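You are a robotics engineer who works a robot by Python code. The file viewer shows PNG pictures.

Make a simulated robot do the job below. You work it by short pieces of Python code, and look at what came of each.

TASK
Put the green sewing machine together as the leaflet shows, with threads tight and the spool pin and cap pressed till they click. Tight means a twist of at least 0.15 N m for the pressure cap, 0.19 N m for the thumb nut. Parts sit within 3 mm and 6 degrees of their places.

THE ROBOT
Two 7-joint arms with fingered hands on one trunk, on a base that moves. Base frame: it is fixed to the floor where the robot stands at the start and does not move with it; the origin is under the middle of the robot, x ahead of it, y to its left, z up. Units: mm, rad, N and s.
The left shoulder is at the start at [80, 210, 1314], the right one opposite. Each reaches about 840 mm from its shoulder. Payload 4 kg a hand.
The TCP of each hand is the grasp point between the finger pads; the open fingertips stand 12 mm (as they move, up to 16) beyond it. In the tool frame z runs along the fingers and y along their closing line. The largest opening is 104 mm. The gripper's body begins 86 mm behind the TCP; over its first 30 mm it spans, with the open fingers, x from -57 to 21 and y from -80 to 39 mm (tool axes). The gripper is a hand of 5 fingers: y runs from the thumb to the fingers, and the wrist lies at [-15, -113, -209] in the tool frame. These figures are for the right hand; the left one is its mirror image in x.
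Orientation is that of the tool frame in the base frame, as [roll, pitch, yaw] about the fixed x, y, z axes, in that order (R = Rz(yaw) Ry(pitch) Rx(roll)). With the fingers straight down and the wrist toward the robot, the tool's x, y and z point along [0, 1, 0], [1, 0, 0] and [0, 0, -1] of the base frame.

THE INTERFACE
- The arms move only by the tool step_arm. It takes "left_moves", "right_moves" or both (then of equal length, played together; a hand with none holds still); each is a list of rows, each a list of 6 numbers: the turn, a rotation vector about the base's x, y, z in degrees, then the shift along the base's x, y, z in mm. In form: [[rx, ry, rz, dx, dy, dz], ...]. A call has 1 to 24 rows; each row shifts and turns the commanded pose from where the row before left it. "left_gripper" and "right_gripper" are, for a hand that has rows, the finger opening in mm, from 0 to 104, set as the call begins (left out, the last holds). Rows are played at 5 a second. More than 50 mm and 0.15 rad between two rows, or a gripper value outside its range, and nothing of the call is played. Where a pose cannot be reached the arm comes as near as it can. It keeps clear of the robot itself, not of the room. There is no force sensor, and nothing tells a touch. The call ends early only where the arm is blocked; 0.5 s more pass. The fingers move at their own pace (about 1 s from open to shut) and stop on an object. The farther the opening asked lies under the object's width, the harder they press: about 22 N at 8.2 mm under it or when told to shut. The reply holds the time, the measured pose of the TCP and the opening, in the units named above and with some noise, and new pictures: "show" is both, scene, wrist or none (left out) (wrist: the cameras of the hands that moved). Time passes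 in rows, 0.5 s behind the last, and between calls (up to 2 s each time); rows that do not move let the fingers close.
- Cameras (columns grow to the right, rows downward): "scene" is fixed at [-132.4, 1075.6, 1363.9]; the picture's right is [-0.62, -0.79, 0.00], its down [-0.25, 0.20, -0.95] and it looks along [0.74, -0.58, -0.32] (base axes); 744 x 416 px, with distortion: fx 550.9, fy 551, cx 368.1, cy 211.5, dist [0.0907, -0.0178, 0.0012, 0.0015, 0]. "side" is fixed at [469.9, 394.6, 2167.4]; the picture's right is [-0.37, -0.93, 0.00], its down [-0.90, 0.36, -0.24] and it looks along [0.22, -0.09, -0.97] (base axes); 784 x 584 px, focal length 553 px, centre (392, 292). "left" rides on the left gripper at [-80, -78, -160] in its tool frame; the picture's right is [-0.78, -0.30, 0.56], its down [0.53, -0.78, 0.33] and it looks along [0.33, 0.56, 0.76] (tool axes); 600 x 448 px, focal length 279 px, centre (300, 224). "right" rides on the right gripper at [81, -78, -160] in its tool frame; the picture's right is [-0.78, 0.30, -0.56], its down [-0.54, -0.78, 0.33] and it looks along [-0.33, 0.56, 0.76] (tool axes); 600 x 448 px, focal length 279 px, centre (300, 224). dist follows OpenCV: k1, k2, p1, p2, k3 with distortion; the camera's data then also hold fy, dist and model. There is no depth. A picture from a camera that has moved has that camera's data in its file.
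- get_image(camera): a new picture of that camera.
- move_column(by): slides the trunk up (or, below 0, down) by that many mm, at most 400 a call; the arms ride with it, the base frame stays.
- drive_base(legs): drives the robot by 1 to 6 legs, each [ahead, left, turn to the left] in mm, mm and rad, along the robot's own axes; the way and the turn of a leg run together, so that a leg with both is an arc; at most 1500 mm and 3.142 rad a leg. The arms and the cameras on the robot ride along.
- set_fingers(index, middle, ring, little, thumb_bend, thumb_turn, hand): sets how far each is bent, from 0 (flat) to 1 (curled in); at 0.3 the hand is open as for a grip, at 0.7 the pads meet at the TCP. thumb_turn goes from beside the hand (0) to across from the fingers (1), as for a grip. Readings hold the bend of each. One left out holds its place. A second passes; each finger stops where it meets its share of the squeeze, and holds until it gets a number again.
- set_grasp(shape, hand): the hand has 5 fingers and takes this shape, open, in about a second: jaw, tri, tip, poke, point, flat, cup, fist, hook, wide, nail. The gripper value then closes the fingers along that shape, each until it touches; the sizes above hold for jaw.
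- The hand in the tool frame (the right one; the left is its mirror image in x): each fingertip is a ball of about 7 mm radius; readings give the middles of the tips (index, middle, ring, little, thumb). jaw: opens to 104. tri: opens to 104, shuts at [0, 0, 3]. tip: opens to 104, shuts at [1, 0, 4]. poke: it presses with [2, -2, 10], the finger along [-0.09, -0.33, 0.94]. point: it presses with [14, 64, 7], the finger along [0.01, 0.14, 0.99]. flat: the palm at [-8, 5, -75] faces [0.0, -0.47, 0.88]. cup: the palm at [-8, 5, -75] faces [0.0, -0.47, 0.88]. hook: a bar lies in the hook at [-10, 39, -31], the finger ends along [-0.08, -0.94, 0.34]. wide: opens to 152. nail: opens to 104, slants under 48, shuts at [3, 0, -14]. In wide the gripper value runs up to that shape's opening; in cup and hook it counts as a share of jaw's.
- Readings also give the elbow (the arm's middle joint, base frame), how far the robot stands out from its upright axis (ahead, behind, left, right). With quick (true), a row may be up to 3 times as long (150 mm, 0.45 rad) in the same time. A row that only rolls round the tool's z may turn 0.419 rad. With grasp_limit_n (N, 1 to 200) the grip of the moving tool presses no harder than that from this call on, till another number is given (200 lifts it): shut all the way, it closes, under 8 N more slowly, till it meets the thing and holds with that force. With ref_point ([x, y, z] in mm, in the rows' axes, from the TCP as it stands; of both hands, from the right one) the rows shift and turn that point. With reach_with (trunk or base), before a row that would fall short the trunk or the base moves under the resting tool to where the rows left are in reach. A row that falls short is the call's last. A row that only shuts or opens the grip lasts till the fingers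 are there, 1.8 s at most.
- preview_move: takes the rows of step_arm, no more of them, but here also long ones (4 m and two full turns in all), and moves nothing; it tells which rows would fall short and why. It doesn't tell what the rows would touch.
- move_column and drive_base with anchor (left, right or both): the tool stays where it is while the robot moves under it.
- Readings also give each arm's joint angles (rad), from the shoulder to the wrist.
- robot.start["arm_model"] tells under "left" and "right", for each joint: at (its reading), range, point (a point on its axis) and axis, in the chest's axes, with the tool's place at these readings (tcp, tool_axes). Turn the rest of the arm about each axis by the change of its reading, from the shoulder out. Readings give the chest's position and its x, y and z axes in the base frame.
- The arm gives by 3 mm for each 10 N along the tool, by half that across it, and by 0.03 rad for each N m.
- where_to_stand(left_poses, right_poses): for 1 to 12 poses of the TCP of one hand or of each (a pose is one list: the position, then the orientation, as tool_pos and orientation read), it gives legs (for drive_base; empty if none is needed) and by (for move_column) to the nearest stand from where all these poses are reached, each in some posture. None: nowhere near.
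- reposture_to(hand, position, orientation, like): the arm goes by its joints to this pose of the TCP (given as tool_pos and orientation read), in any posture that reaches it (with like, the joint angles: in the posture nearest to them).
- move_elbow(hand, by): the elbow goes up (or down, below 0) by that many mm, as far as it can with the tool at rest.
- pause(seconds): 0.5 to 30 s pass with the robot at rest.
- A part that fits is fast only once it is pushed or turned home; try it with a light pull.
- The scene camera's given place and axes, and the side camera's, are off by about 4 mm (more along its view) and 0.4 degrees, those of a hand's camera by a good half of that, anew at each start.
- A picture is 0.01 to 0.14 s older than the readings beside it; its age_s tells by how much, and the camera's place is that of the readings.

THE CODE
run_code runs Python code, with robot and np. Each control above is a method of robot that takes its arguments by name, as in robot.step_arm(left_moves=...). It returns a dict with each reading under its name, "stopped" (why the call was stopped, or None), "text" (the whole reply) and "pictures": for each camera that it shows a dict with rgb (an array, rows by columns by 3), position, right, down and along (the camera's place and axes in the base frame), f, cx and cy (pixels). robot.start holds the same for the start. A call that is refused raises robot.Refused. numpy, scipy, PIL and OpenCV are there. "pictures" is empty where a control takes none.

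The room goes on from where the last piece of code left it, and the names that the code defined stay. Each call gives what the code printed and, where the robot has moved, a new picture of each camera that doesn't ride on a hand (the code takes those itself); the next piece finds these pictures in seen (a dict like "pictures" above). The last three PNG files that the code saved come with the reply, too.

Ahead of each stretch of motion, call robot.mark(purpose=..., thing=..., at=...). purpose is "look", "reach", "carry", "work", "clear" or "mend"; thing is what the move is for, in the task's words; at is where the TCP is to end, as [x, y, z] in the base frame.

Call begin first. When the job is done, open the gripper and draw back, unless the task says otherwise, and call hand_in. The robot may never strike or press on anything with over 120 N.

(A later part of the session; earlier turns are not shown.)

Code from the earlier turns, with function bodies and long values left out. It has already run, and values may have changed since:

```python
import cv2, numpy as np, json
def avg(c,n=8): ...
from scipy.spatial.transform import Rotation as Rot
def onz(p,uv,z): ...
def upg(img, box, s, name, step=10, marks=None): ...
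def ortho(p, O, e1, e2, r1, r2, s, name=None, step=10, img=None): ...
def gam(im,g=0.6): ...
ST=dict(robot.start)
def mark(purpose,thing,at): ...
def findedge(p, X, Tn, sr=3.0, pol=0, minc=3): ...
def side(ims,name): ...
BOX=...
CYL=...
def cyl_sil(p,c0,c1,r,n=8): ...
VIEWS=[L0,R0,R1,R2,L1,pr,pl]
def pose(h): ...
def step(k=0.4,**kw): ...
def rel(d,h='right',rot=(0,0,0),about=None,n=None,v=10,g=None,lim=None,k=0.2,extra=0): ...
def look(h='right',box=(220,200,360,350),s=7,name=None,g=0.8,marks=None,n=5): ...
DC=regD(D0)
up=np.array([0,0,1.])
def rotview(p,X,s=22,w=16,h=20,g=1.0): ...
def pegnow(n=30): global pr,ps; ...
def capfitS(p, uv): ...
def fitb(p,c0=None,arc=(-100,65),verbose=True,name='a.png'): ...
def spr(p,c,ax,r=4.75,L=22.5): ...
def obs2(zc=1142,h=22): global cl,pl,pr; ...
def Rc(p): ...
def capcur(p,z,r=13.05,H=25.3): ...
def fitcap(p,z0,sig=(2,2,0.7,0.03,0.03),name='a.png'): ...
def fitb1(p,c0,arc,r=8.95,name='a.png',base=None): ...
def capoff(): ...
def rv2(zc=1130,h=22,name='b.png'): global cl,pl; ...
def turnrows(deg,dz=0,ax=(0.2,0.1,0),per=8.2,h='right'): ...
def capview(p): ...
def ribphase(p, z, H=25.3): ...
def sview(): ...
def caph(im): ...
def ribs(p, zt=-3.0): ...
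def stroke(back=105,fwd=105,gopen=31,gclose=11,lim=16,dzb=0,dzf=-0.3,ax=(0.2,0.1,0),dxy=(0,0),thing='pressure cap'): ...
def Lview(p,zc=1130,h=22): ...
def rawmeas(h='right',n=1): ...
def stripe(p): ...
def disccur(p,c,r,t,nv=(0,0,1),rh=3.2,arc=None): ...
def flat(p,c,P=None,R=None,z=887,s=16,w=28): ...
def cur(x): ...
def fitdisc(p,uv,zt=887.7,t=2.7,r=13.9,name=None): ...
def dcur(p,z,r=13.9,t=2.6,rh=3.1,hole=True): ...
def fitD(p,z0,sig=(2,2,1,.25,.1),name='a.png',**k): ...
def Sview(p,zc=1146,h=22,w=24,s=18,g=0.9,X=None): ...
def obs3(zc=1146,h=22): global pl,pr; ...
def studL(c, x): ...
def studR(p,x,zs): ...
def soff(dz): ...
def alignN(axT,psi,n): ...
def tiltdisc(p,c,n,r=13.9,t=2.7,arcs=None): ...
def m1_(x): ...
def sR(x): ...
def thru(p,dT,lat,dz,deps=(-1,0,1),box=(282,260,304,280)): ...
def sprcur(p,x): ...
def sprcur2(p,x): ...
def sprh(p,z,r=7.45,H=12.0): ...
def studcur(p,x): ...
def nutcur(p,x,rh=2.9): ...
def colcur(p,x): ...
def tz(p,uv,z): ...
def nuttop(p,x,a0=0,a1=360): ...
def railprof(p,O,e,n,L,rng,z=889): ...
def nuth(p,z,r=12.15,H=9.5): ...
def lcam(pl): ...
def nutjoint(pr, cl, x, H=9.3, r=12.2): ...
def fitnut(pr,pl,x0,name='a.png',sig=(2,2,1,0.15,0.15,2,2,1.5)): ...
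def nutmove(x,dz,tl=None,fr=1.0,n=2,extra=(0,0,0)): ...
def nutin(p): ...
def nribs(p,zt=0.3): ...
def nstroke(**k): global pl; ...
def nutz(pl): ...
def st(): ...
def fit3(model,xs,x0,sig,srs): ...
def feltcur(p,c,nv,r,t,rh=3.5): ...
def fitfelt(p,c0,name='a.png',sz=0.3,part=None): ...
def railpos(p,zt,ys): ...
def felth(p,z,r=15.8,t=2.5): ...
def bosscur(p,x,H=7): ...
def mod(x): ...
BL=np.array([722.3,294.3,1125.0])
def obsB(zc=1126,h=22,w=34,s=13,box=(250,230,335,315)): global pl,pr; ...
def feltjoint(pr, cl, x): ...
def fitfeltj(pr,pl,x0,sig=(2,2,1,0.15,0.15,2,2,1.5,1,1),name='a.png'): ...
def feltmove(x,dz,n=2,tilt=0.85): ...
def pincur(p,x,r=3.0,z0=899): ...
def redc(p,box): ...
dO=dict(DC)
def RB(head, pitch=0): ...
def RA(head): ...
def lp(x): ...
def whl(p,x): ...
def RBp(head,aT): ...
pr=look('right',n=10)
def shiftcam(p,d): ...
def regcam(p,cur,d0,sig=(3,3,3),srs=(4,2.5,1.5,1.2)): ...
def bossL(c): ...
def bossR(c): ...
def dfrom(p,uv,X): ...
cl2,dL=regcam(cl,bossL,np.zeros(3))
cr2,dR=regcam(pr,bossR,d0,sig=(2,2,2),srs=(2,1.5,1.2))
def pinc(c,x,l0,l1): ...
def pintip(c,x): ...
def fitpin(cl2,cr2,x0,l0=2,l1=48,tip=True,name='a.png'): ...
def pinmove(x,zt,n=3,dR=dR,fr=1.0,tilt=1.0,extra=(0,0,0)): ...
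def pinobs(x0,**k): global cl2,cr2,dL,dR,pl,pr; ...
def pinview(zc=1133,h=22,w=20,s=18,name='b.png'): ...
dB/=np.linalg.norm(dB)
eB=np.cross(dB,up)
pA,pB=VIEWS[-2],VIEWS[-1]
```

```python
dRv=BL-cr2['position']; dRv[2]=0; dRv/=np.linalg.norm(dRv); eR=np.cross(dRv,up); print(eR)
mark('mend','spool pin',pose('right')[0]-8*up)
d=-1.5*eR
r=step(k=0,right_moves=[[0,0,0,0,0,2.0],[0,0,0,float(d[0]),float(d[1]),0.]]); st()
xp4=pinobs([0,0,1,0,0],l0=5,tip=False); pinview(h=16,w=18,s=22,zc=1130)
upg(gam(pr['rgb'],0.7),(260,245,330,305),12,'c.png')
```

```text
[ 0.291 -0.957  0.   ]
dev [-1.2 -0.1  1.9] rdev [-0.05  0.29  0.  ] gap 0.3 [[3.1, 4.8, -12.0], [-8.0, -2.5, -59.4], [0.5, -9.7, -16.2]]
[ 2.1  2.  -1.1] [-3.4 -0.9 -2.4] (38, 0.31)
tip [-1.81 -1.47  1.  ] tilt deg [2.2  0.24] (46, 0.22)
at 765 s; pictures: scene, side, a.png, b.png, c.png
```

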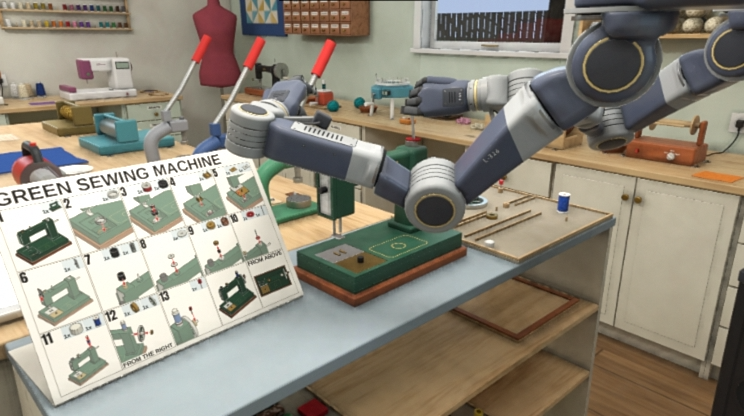

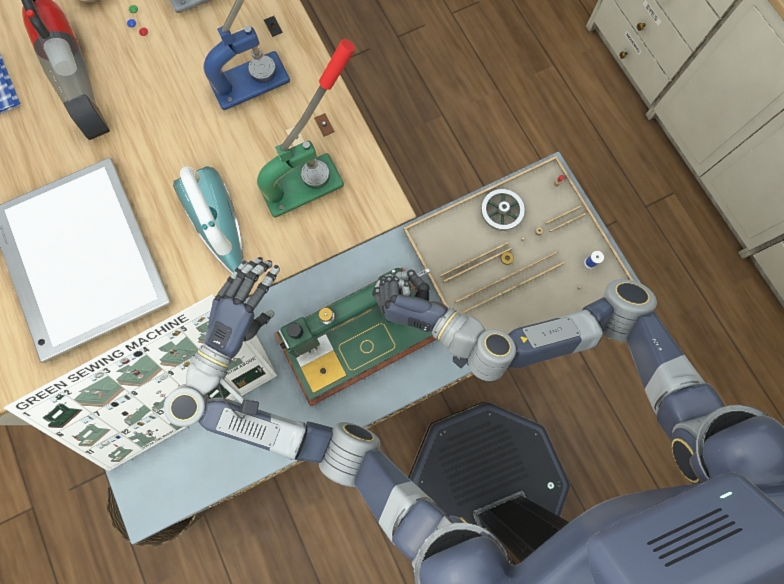

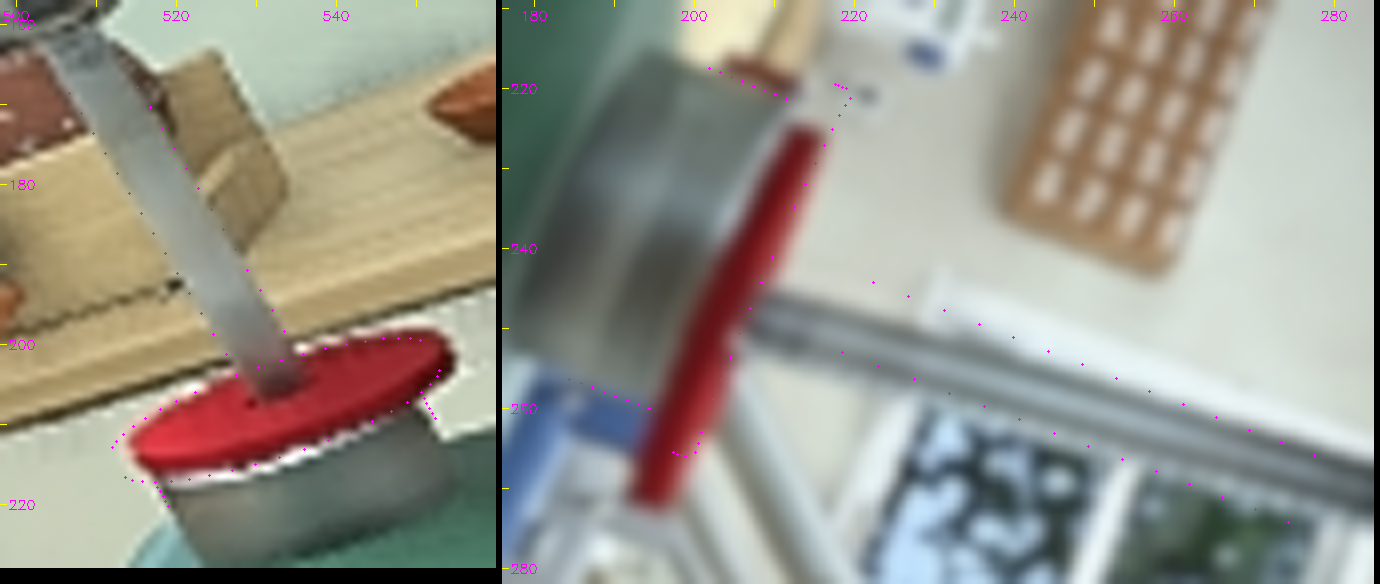

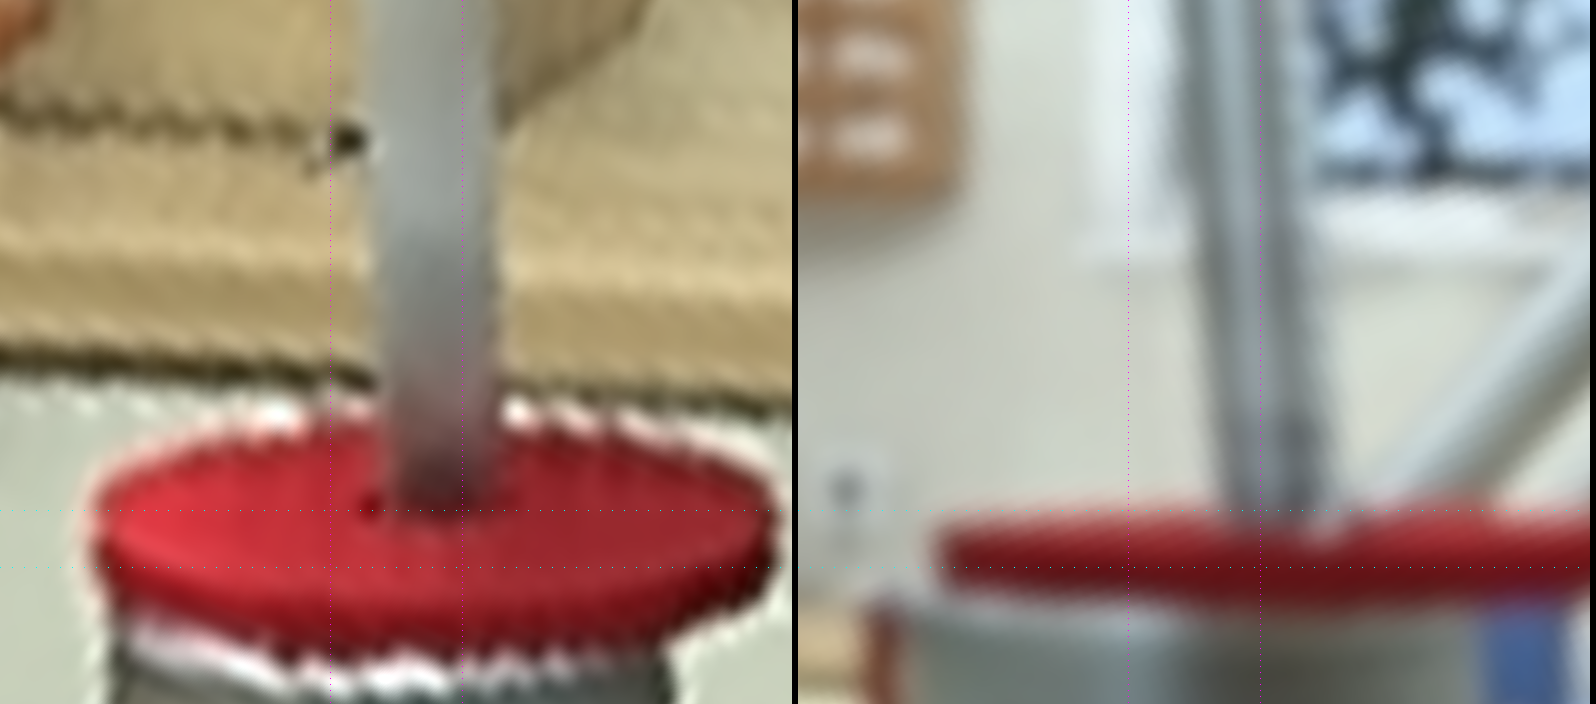

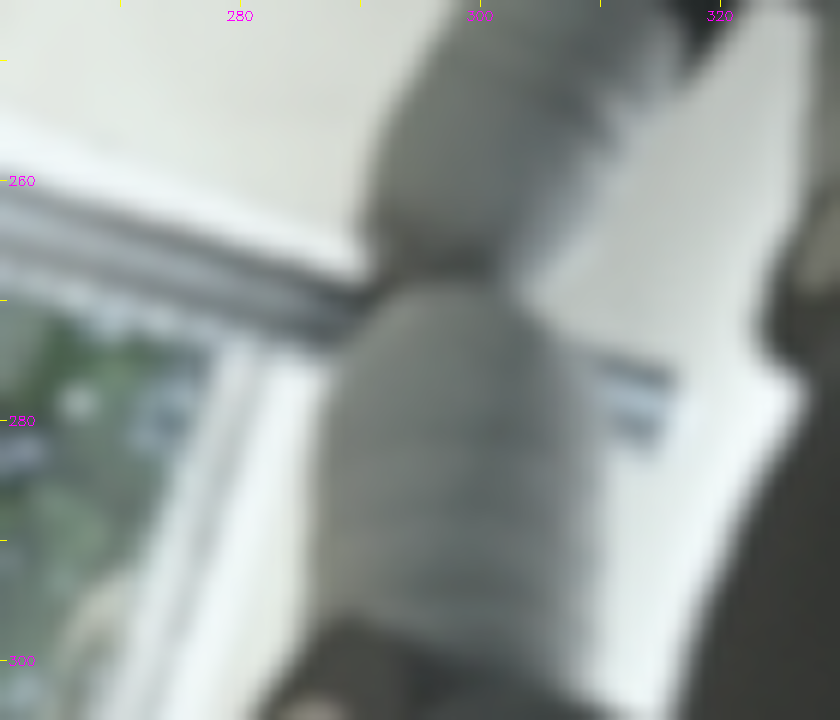

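```python
import inspect
st()
pr=look('right',n=10); pl=avg('left',10)
cl2=shiftcam(lcam(pl),dL); cr2=shiftcam(pr,dR)
print(dL,dR,eR,eB,dB)
pinview(zc=1140,h=45,w=26,s=10,name='a.png')
pinview(zc=1126,h=14,w=22,s=18,name='b.png')
from PIL import Image
side([gam(pl['rgb'],0.8),gam(pr['rgb'],0.8)],'c.png')
```

```text
dev [-1.2 -0.1  1.9] rdev [-0.05  0.29  0.  ] gap 0.3 [[3.1, 4.8, -12.0], [-8.0, -2.5, -59.4], [0.5, -9.7, -16.2]]
[ 2.082  1.987 -1.064] [-3.439 -0.933 -2.393] [ 0.291 -0.957  0.   ] [-0.926 -0.377  0.   ] [ 0.377 -0.926  0.   ]
at 765 s; pictures: a.png, b.png, c.png
```

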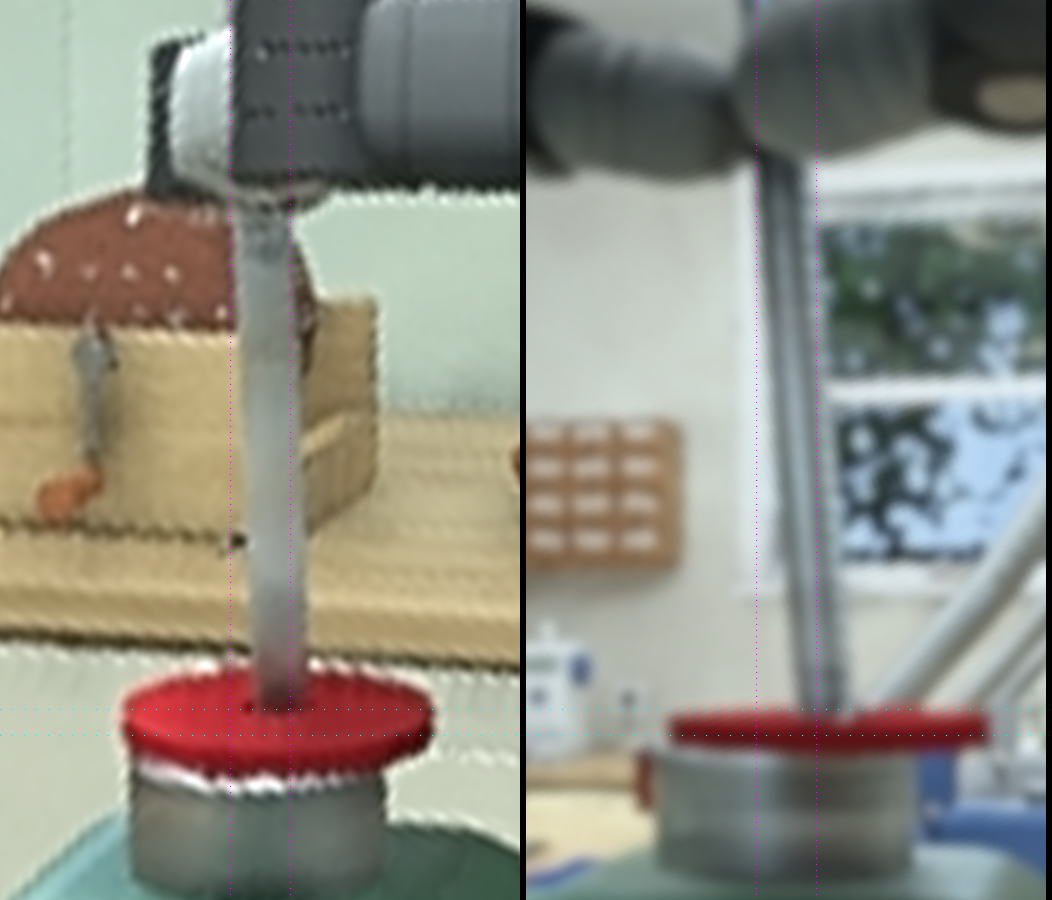

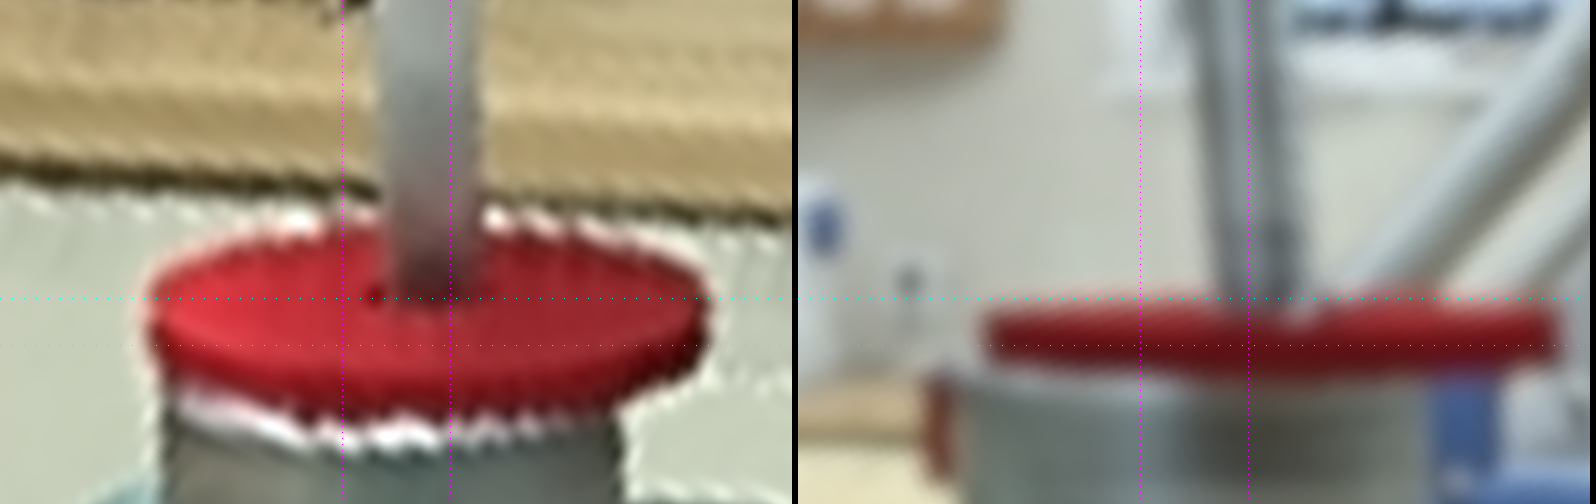

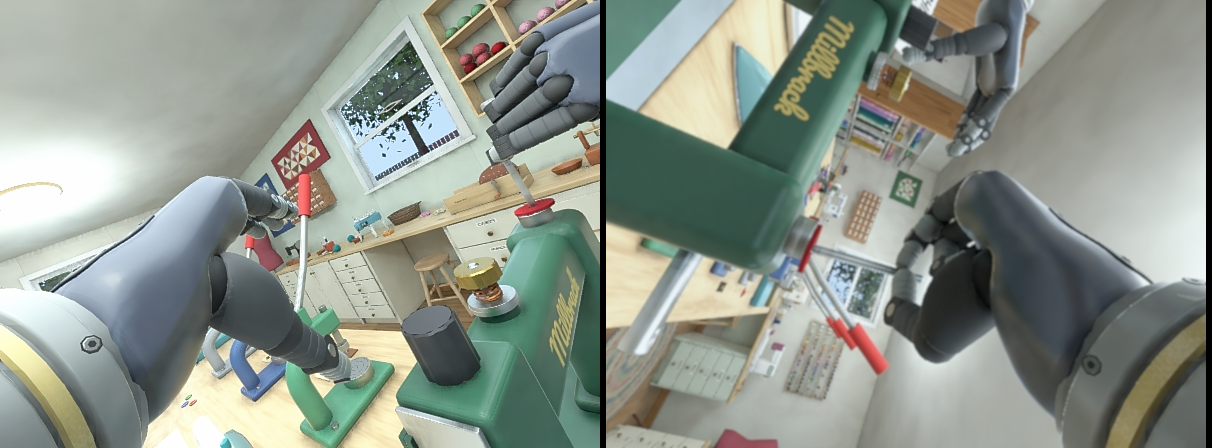

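```python
pinview(zc=1186,h=20,w=22,s=18,name='b.png')
print(cr2['position'],cl2['position'])
print(pose('right')[0],pose('right')[1].round(3))
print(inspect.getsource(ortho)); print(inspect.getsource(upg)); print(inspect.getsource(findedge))
```

```text
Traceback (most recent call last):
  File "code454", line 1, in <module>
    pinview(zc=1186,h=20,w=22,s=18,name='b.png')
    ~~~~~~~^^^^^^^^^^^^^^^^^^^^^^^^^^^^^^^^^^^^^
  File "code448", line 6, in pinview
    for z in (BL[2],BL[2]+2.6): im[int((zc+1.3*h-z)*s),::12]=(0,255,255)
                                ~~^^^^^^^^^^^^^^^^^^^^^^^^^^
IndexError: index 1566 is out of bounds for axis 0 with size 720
at 765 s; pictures: none, as the robot has not moved
```

```python
def pinview(zc=1133,h=22,w=20,s=18,name='b.png',zl=None):
    ims=[]
    for c in (cl2,cr2):
        im=rotview(c,np.r_[BL[:2],zc],s=s,w=w,h=h).copy()
        for xx in (w*s-3*s,w*s+3*s): im[::6,int(xx)]=(255,0,255)
        for z in ((BL[2],BL[2]+2.6,BL[2]+74.5,BL[2]+64.5) if zl is None else zl):
            r=int((zc+1.3*h-z)*s)
            if 0<=r<im.shape[0]: im[r,::12]=(0,255,255)
        ims.append(im)
    side(ims,name)
pinview(zc=1190,h=20,w=22,s=18,name='b.png')
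print(cr2['position'],cl2['position'])
print(pose('right')[0],pose('right')[1].round(3))
```

```text
[ 544.089  240.364 1137.158] [ 596.754  603.011 1217.573]
[ 728.175  295.966 1190.435] [[-0.204  0.109  0.973]
 [ 0.109  0.99  -0.088]
 [-0.973  0.088 -0.214]]
at 765 s; pictures: b.png
```

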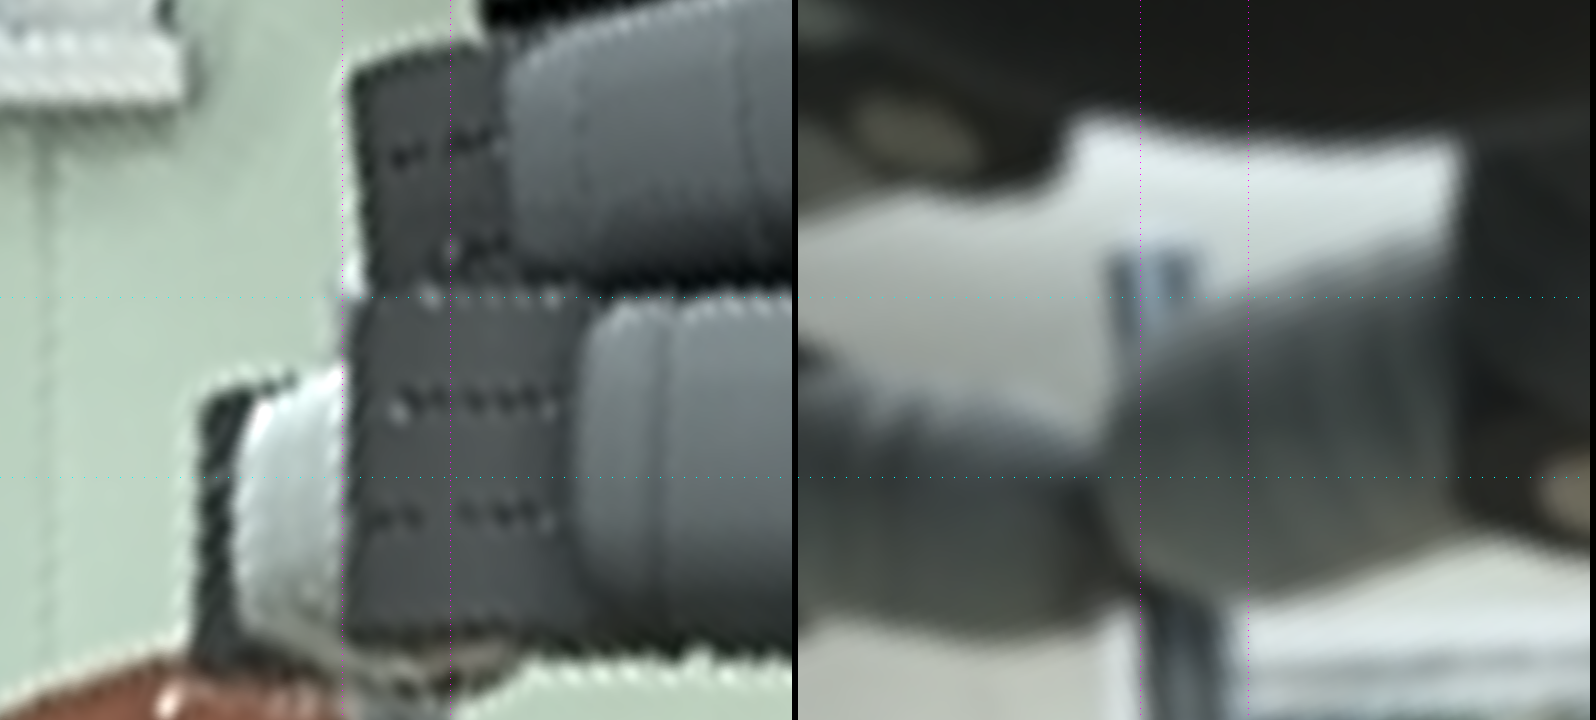

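```python
x=np.array([-0.8,-4.4,2.0,0.007,0.095])
mark('mend','spool pin',pose('right')[0]+np.array([0.8,-1,-1]))
P_,R_=pose('right'); tip=BL+x[:3]-dR; ax=np.r_[x[3:5],1]; ax/=np.linalg.norm(ax)
w_=np.cross(ax,up); s=np.linalg.norm(w_); rot=np.degrees(w_/s*np.arcsin(s))
ab=tip-P_; print(ab,rot)
d=np.array([0.8,4.4,0]); n=3
Pp=[d*t+ab-Rot.from_rotvec(rot*t,degrees=True).apply(ab) for t in np.linspace(0,1,n+1)]
rows=[[0,0,0,0,0,-1.0]]+[[float(y) for y in np.r_[rot/n,Pp[i+1]-Pp[i]]] for i in range(n)]
print(np.round(rows,2))
r=step(k=0,right_moves=rows); st()
def bossL(c): return cyl_sil(c,BL-8*up,BL-3.5*up,13.1,8)
def bossR(c): return cyl_sil(c,BL-9*up,BL-3*up,13.1,8)
def pinlook(name1='a.png',name2='b.png'):
    global pr,pl,cl2,cr2
    pr=look('right',n=10); pl=avg('left',10); cl2=shiftcam(lcam(pl),dL); cr2=shiftcam(pr,dR)
    pinview(zc=1145,h=48,w=26,s=10,name=name1); pinview(zc=1126,h=14,w=22,s=18,name=name2)
pinlook()
```

```text
[ -3.236  -5.133 -61.042] [ 5.427 -0.4    0.   ]
[[ 0.    0.    0.    0.    0.   -1.  ]
 [ 1.81 -0.13  0.    0.12 -0.46  0.14]
 [ 1.81 -0.13  0.    0.12 -0.47  0.08]
 [ 1.81 -0.13  0.    0.12 -0.47  0.02]]
dev [-0.9 -0.5 -0. ] rdev [-0.11 -0.08  0.02] gap 0.0 [[4.5, 2.9, -13.7], [-8.0, -2.5, -59.4], [2.3, -8.2, -15.9]]
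at 767 s; pictures: scene, side, a.png, b.png
```

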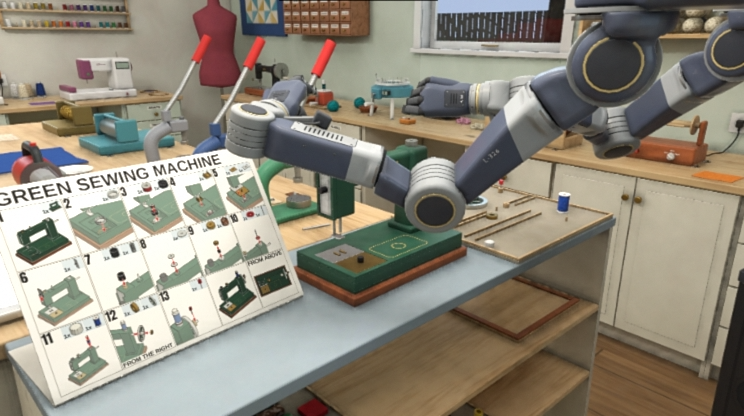

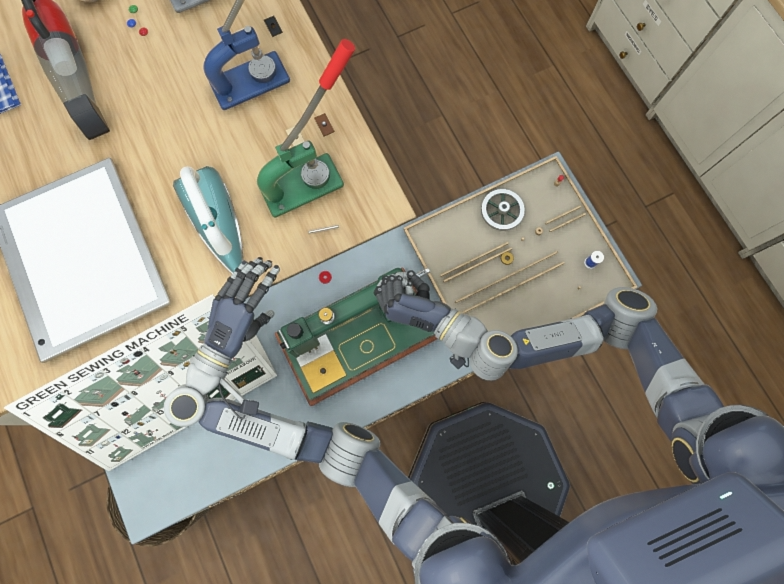

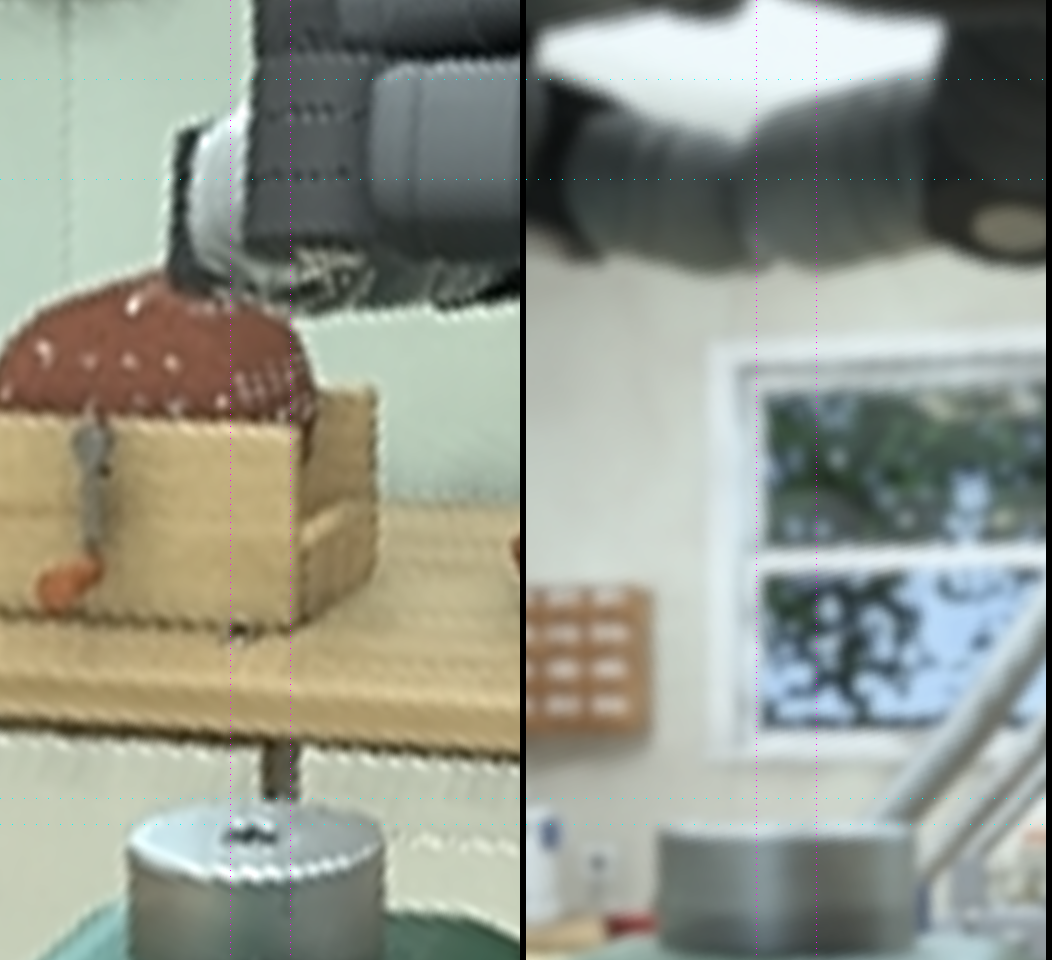

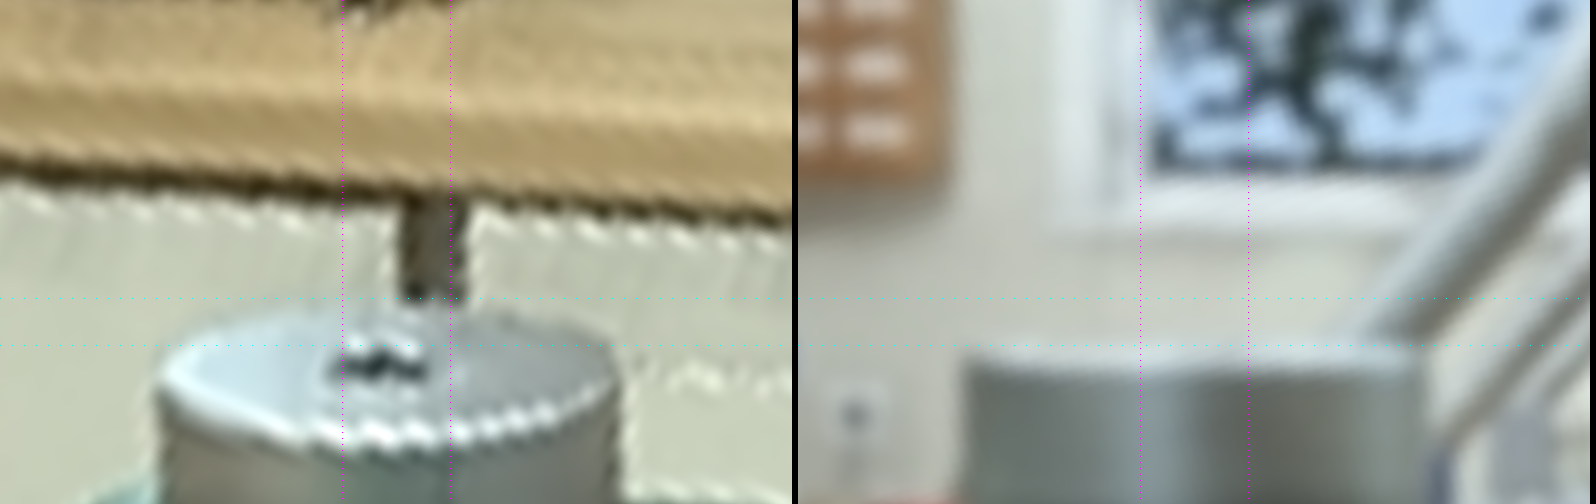

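```python
ps=avg('side',16); pc_=avg('scene',10)
upg(ps['rgb'],(250,170,450,340),7,'a.png')
upg(gam(pr['rgb'],0.8),(0,0,600,448),2,'b.png',step=50)
upg(gam(pl['rgb'],0.8),(0,0,600,448),2,'c.png',step=50)
print(DC.keys() if isinstance(DC,dict) else DC, dO)
for uv in [(325,277),(310,232),(339,227)]:
    print(uv,onz(ps,uv,884))
print(ST['base_pos'] if 'base_pos' in ST else [k for k in ST])
```

```text
dict_keys(['position', 'right', 'down', 'along', 'f', 'cx', 'cy', 'age_s', 'rgb', 'f32', 'g']) {'position': array([ 471.746,  392.828, 2163.828]), 'right': array([-0.365, -0.931, -0.004]), 'down': array([-0.905,  0.356, -0.233]), 'along': array([ 0.218, -0.081, -0.973]), 'f': 553.1, 'cx': 392.0, 'cy': 292.0, 'age_s': 0.048, 'rgb': array([[[201, 173, 130],
        [207, 180, 137],
        [213, 186, 143],
        ...,
        [173, 150, 111],
        [169, 147, 108],
        [171, 149, 111]],

       [[198, 170, 127],
        [205, 177, 135],
        [210, 183, 140],
        ...,
        [185, 162, 122],
        [172, 150, 111],
        [171, 149, 110]],

       [[197, 170, 127],
        [202, 175, 132],
        [209, 182, 139],
        ...,
        [189, 166, 126],
        [182, 159, 120],
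        [170, 147, 108]],

       ...,

       [[114,  89,  63],
        [109,  84,  59],
        [111,  86,  60],
        ...,
        [ 87,  95, 109],
        [ 88,  95, 109],
        [ 88,  95, 109]],

       [[119,  94,  67],
        [112,  87,  61],
        [111,  87,  61],
        ...,
        [ 88,  95, 109],
        [ 88,  95, 109],
        [ 87,  95, 109]],

       [[123,  97,  70],
        [116,  91,  64],
        [114,  89,  63],
        ...,
        [ 88,  95, 109],
        [ 87,  95, 109],
        [ 88,  95, 109]]], shape=(584, 784, 3), dtype=uint8), 'f32': array([[[201.562, 173.125, 130.375],
        [207.938, 180.   , 137.312],
        [213.625, 186.312, 143.938],
        ...,
        [173.438, 150.5  , 111.438],
        [169.938, 147.312, 108.688],
        [171.938, 149.75 , 111.062]],

       [[198.938, 170.75 , 127.812],
        [205.688, 177.875, 135.125],
        [210.5  , 183.438, 140.938],
        ...,
        [185.438, 162.438, 122.875],
        [172.812, 150.375, 111.188],
        [171.688, 149.438, 110.5  ]],

       [[197.938, 170.188, 127.375],
        [202.938, 175.375, 132.75 ],
        [209.062, 182.125, 139.562],
        ...,
        [189.5  , 166.188, 126.062],
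        [182.5  , 159.688, 120.125],
        [170.375, 147.75 , 108.938]],

       ...,

       [[114.312,  89.938,  63.625],
        [109.062,  84.562,  59.062],
        [111.   ,  86.   ,  60.438],
        ...,
        [ 87.875,  95.938, 109.5  ],
        [ 88.   ,  95.812, 109.312],
        [ 88.062,  95.875, 109.188]],

       [[119.   ,  94.   ,  67.312],
        [112.875,  87.938,  61.75 ],
        [111.938,  87.125,  61.25 ],
        ...,
        [ 88.   ,  95.938, 109.5  ],
        [ 88.125,  95.875, 109.312],
        [ 87.875,  95.562, 109.062]],

       [[123.375,  97.938,  70.5  ],
        [116.438,  91.438,  64.75 ],
        [114.188,  89.125,  63.062],
        ...,
        [ 88.125,  95.812, 109.375],
        [ 87.812,  95.688, 109.062],
        [ 88.   ,  95.75 , 109.062]]], shape=(584, 784, 3), dtype=float32), 'g': array([[[203.422, 180.36 , 143.52 ],
        [207.841, 185.186, 148.786],
        [212.135, 190.09 , 154.228],
        ...,
        [181.592, 162.173, 127.765],
        [177.946, 158.854, 124.339],
        [178.308, 159.623, 124.989]],

       [[201.42 , 178.534, 141.397],
        [205.922, 183.399, 146.803],
        [210.066, 188.162, 152.282],
        ...,
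        [188.682, 169.327, 134.754],
        [180.833, 161.731, 127.114],
        [178.458, 159.655, 124.925]],

       [[200.267, 177.492, 140.172],
        [204.353, 181.896, 145.248],
        [208.817, 187.12 , 150.989],
        ...,
        [191.606, 172.171, 137.405],
        [186.969, 167.85 , 133.146],
        [178.776, 159.886, 124.985]],

       ...,

       [[128.47 , 105.553,  80.16 ],
        [124.96 , 101.666,  76.504],
        [125.854, 102.416,  77.428],
        ...,
        [119.26 , 127.886, 131.366],
        [119.079, 127.883, 131.445],
        [119.189, 127.844, 131.661]],

       [[131.454, 108.112,  82.697],
        [127.459, 104.022,  78.71 ],
        [126.361, 103.159,  77.996],
        ...,
        [119.498, 128.2  , 131.433],
        [119.94 , 128.558, 132.071],
        [120.277, 128.655, 132.318]],

       [[134.858, 111.2  ,  85.563],
        [130.739, 107.281,  81.685],
        [127.817, 104.675,  79.112],
        ...,
        [119.365, 128.161, 131.461],
        [120.243, 128.861, 132.304],
        [120.608, 129.058, 132.423]]], shape=(584, 784, 3), dtype=float32)}
(325, 277) [852.717 415.465 884.   ]
(310, 232) [973.701 410.393 884.   ]
(339, 227) [959.57  339.799 884.   ]
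['stopped', 'text', 'clock', 'left_tool_pos', 'left_orientation', 'left_finger_gap', 'left_shape', 'left_bend', 'left_fingertips', 'left_joint angles', 'left_elbow', 'right_tool_pos', 'right_orientation', 'right_finger_gap', 'right_shape', 'right_bend', 'right_fingertips', 'right_joint angles', 'right_elbow', 'trunk travel left (down, up)', 'robot x, y, heading', 'stands out', 'chest position', 'chest axes', 'pictures', 'arm_model', "left joints allow a turn about the tool's z of", "right joints allow a turn about the tool's z of"]
at 768 s; pictures: a.png, b.png, c.png
```

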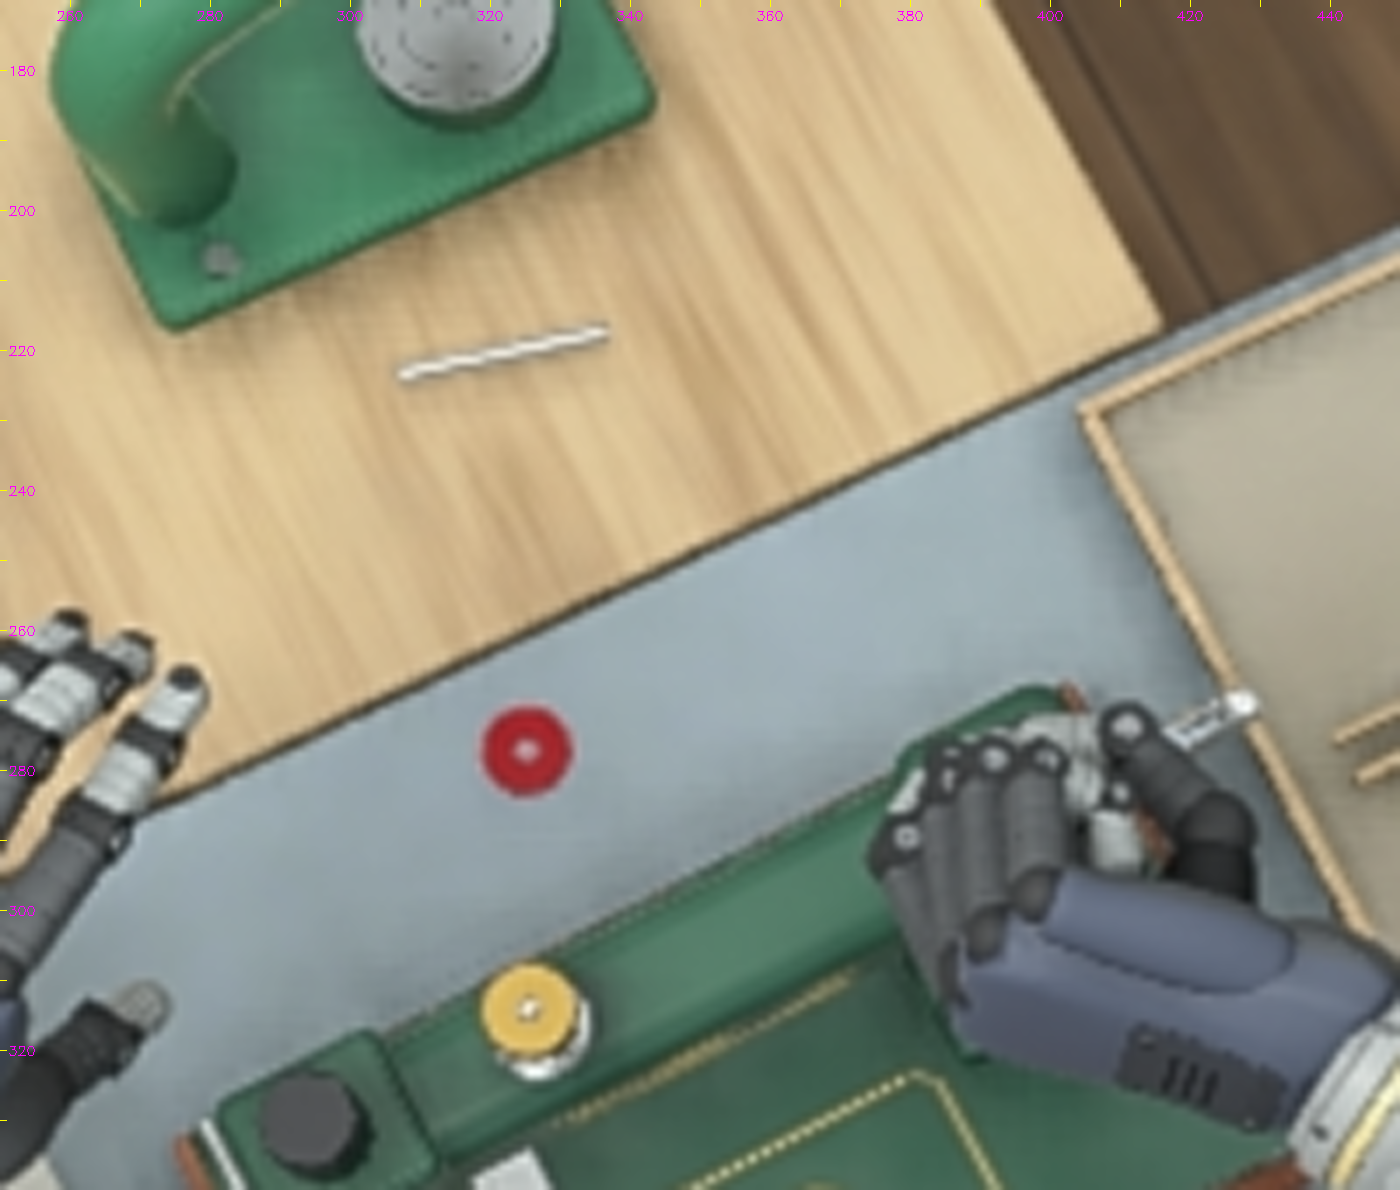

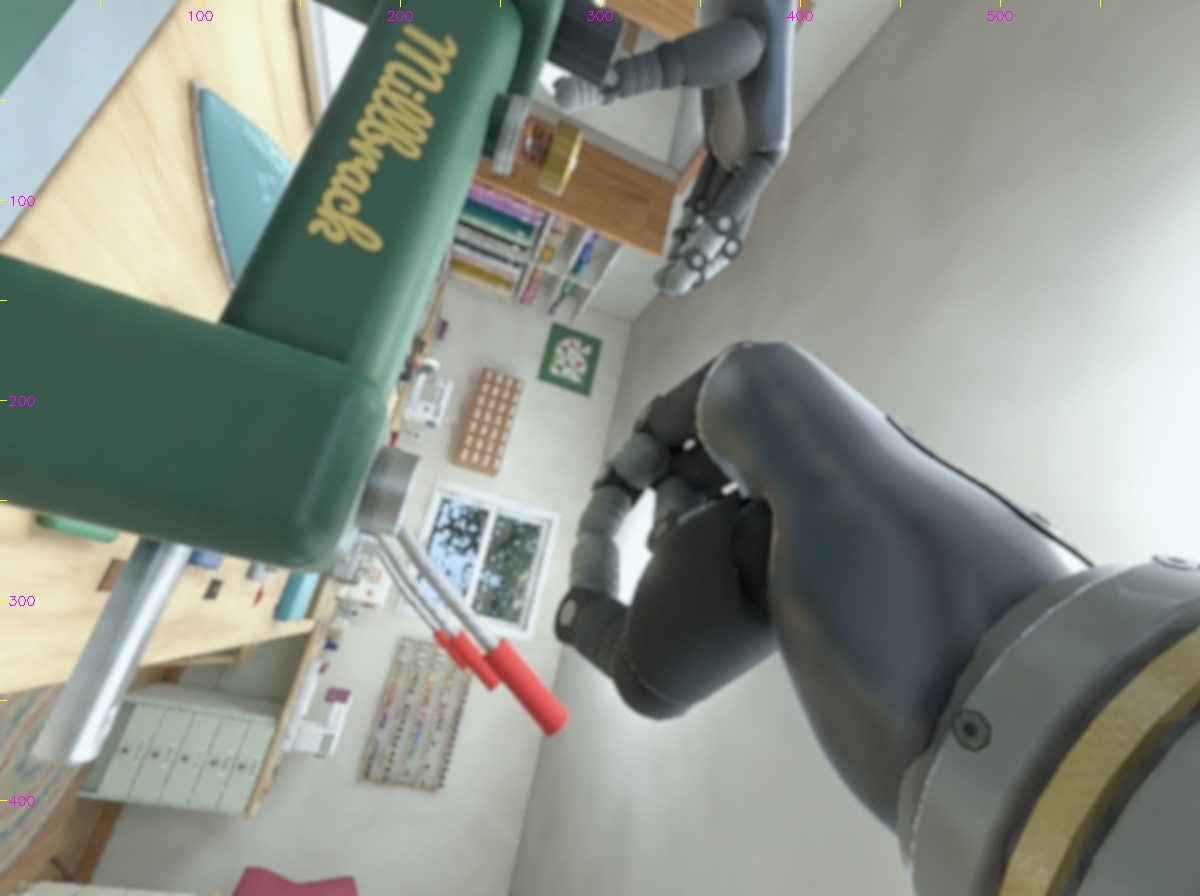

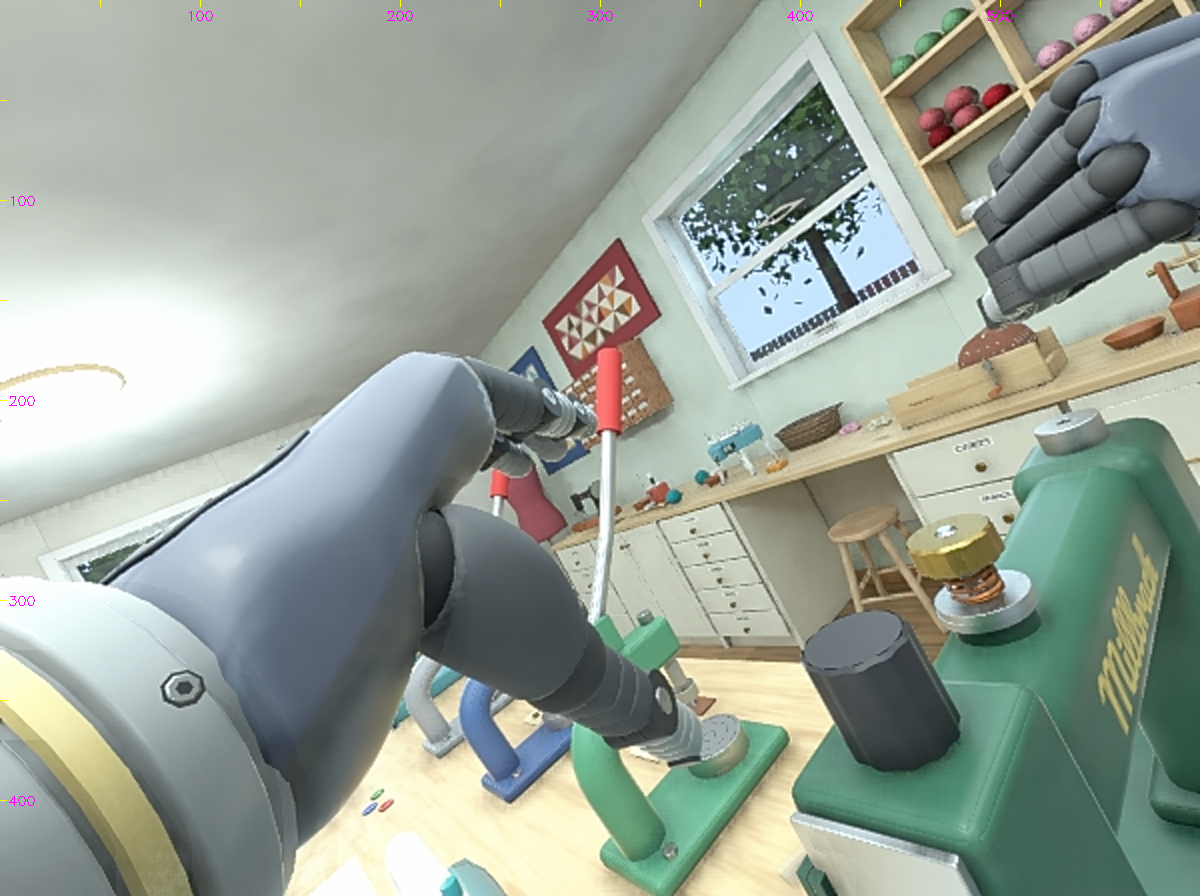

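```python
ps=avg('side',16); pc_=avg('scene',10)
upg(ps['rgb'],(240,130,440,300),7,'a.png')
upg(pc_['rgb'],(180,20,480,300),4,'b.png')
print(ST['clock'], ST['trunk travel left (down, up)'], ST['robot x, y, heading'], ST['stands out'], ST['chest position'])
print(BOX); print(CYL)
```

```text
765.9 [-688.0, 152.0] [175.5, 165.6, 0.004] [653.0, 270.0, 593.0, 318.0] [178.6, 168.8, 1314.0]
{'table': (-520, 800, -95, 335, 700, 881), 'base': (-9, 326, -8, 178, 880, 896), 'bed': (-1, 318, 0, 171, 896, 930.5), 'head': (28, 77, 80, 125, 1014, 1121), 'foot': (44.5, 61.5, 91, 121, 963, 969), 'arm': (78, 240, 82, 124, 1063, 1113), 'pillar': (238, 292, 77, 129, 930, 1116), 'plinth': (229, 301, 66, 140, 930, 943), 'shaft': (292, 345, 96, 109, 1068, 1080), 'bars': (49.5, 56.5, 95, 119, 965, 1012), 'rails': (20, 28, 78.5, 126, 1014, 1105)}
{'spool': [649.5, -185.5, 15, 885, 934], 'tspring': [np.float64(569.4913338121055), np.float64(-112.6434718738338), 8, 885, 897], 'pcap': (np.float64(697.5058289713597), np.float64(504.3382760759872), 13.5, 1121, 1148), 'cotter': [np.float64(864.750018034188), np.float64(-196.1247892067792), 7, 885, 924], 'cap': [612, 156, 12, 885, 897], 'pin': [np.float64(766.8760225992869), np.float64(-99.6551279282841), 4, 885, 961], 'nut': [np.float64(725.1477404776684), np.float64(46.451627171963146), 13, 885, 895], 'collar': [np.float64(732.7292955625649), np.float64(-1.345045383117115), 14, 885, 893], 'hub': [np.float64(850.3640430368062), np.float64(-41.26055543571583), 14, 885, 912], 'peg': [np.float64(762.9682400468415), np.float64(-55.332552134970285), 3, 885, 896], 'wheel': [850.4, -41.3, 53, 885, 897], 'bush': [np.float64(697.4624796801684), np.float64(504.21055923613824), 10, 1115, 1134], 'stud': [np.float64(705.4215441543884), np.float64(439.8570919978185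), 4, 1110, 1146], 'boss': [np.float64(722.3037199562843), np.float64(293.8385268468539), 16, 1110, 1127], 'felt': [701.8, -134.7, 15, 885, 895], 'sknob': [np.float64(634.5452888004174), np.float64(496.8864050771603), 6, 930, 941], 'discs': (np.float64(705.2685741313063), np.float64(439.6019664222718), 14, 1115, 1121.5)}
at 768 s; pictures: a.png, b.png
```

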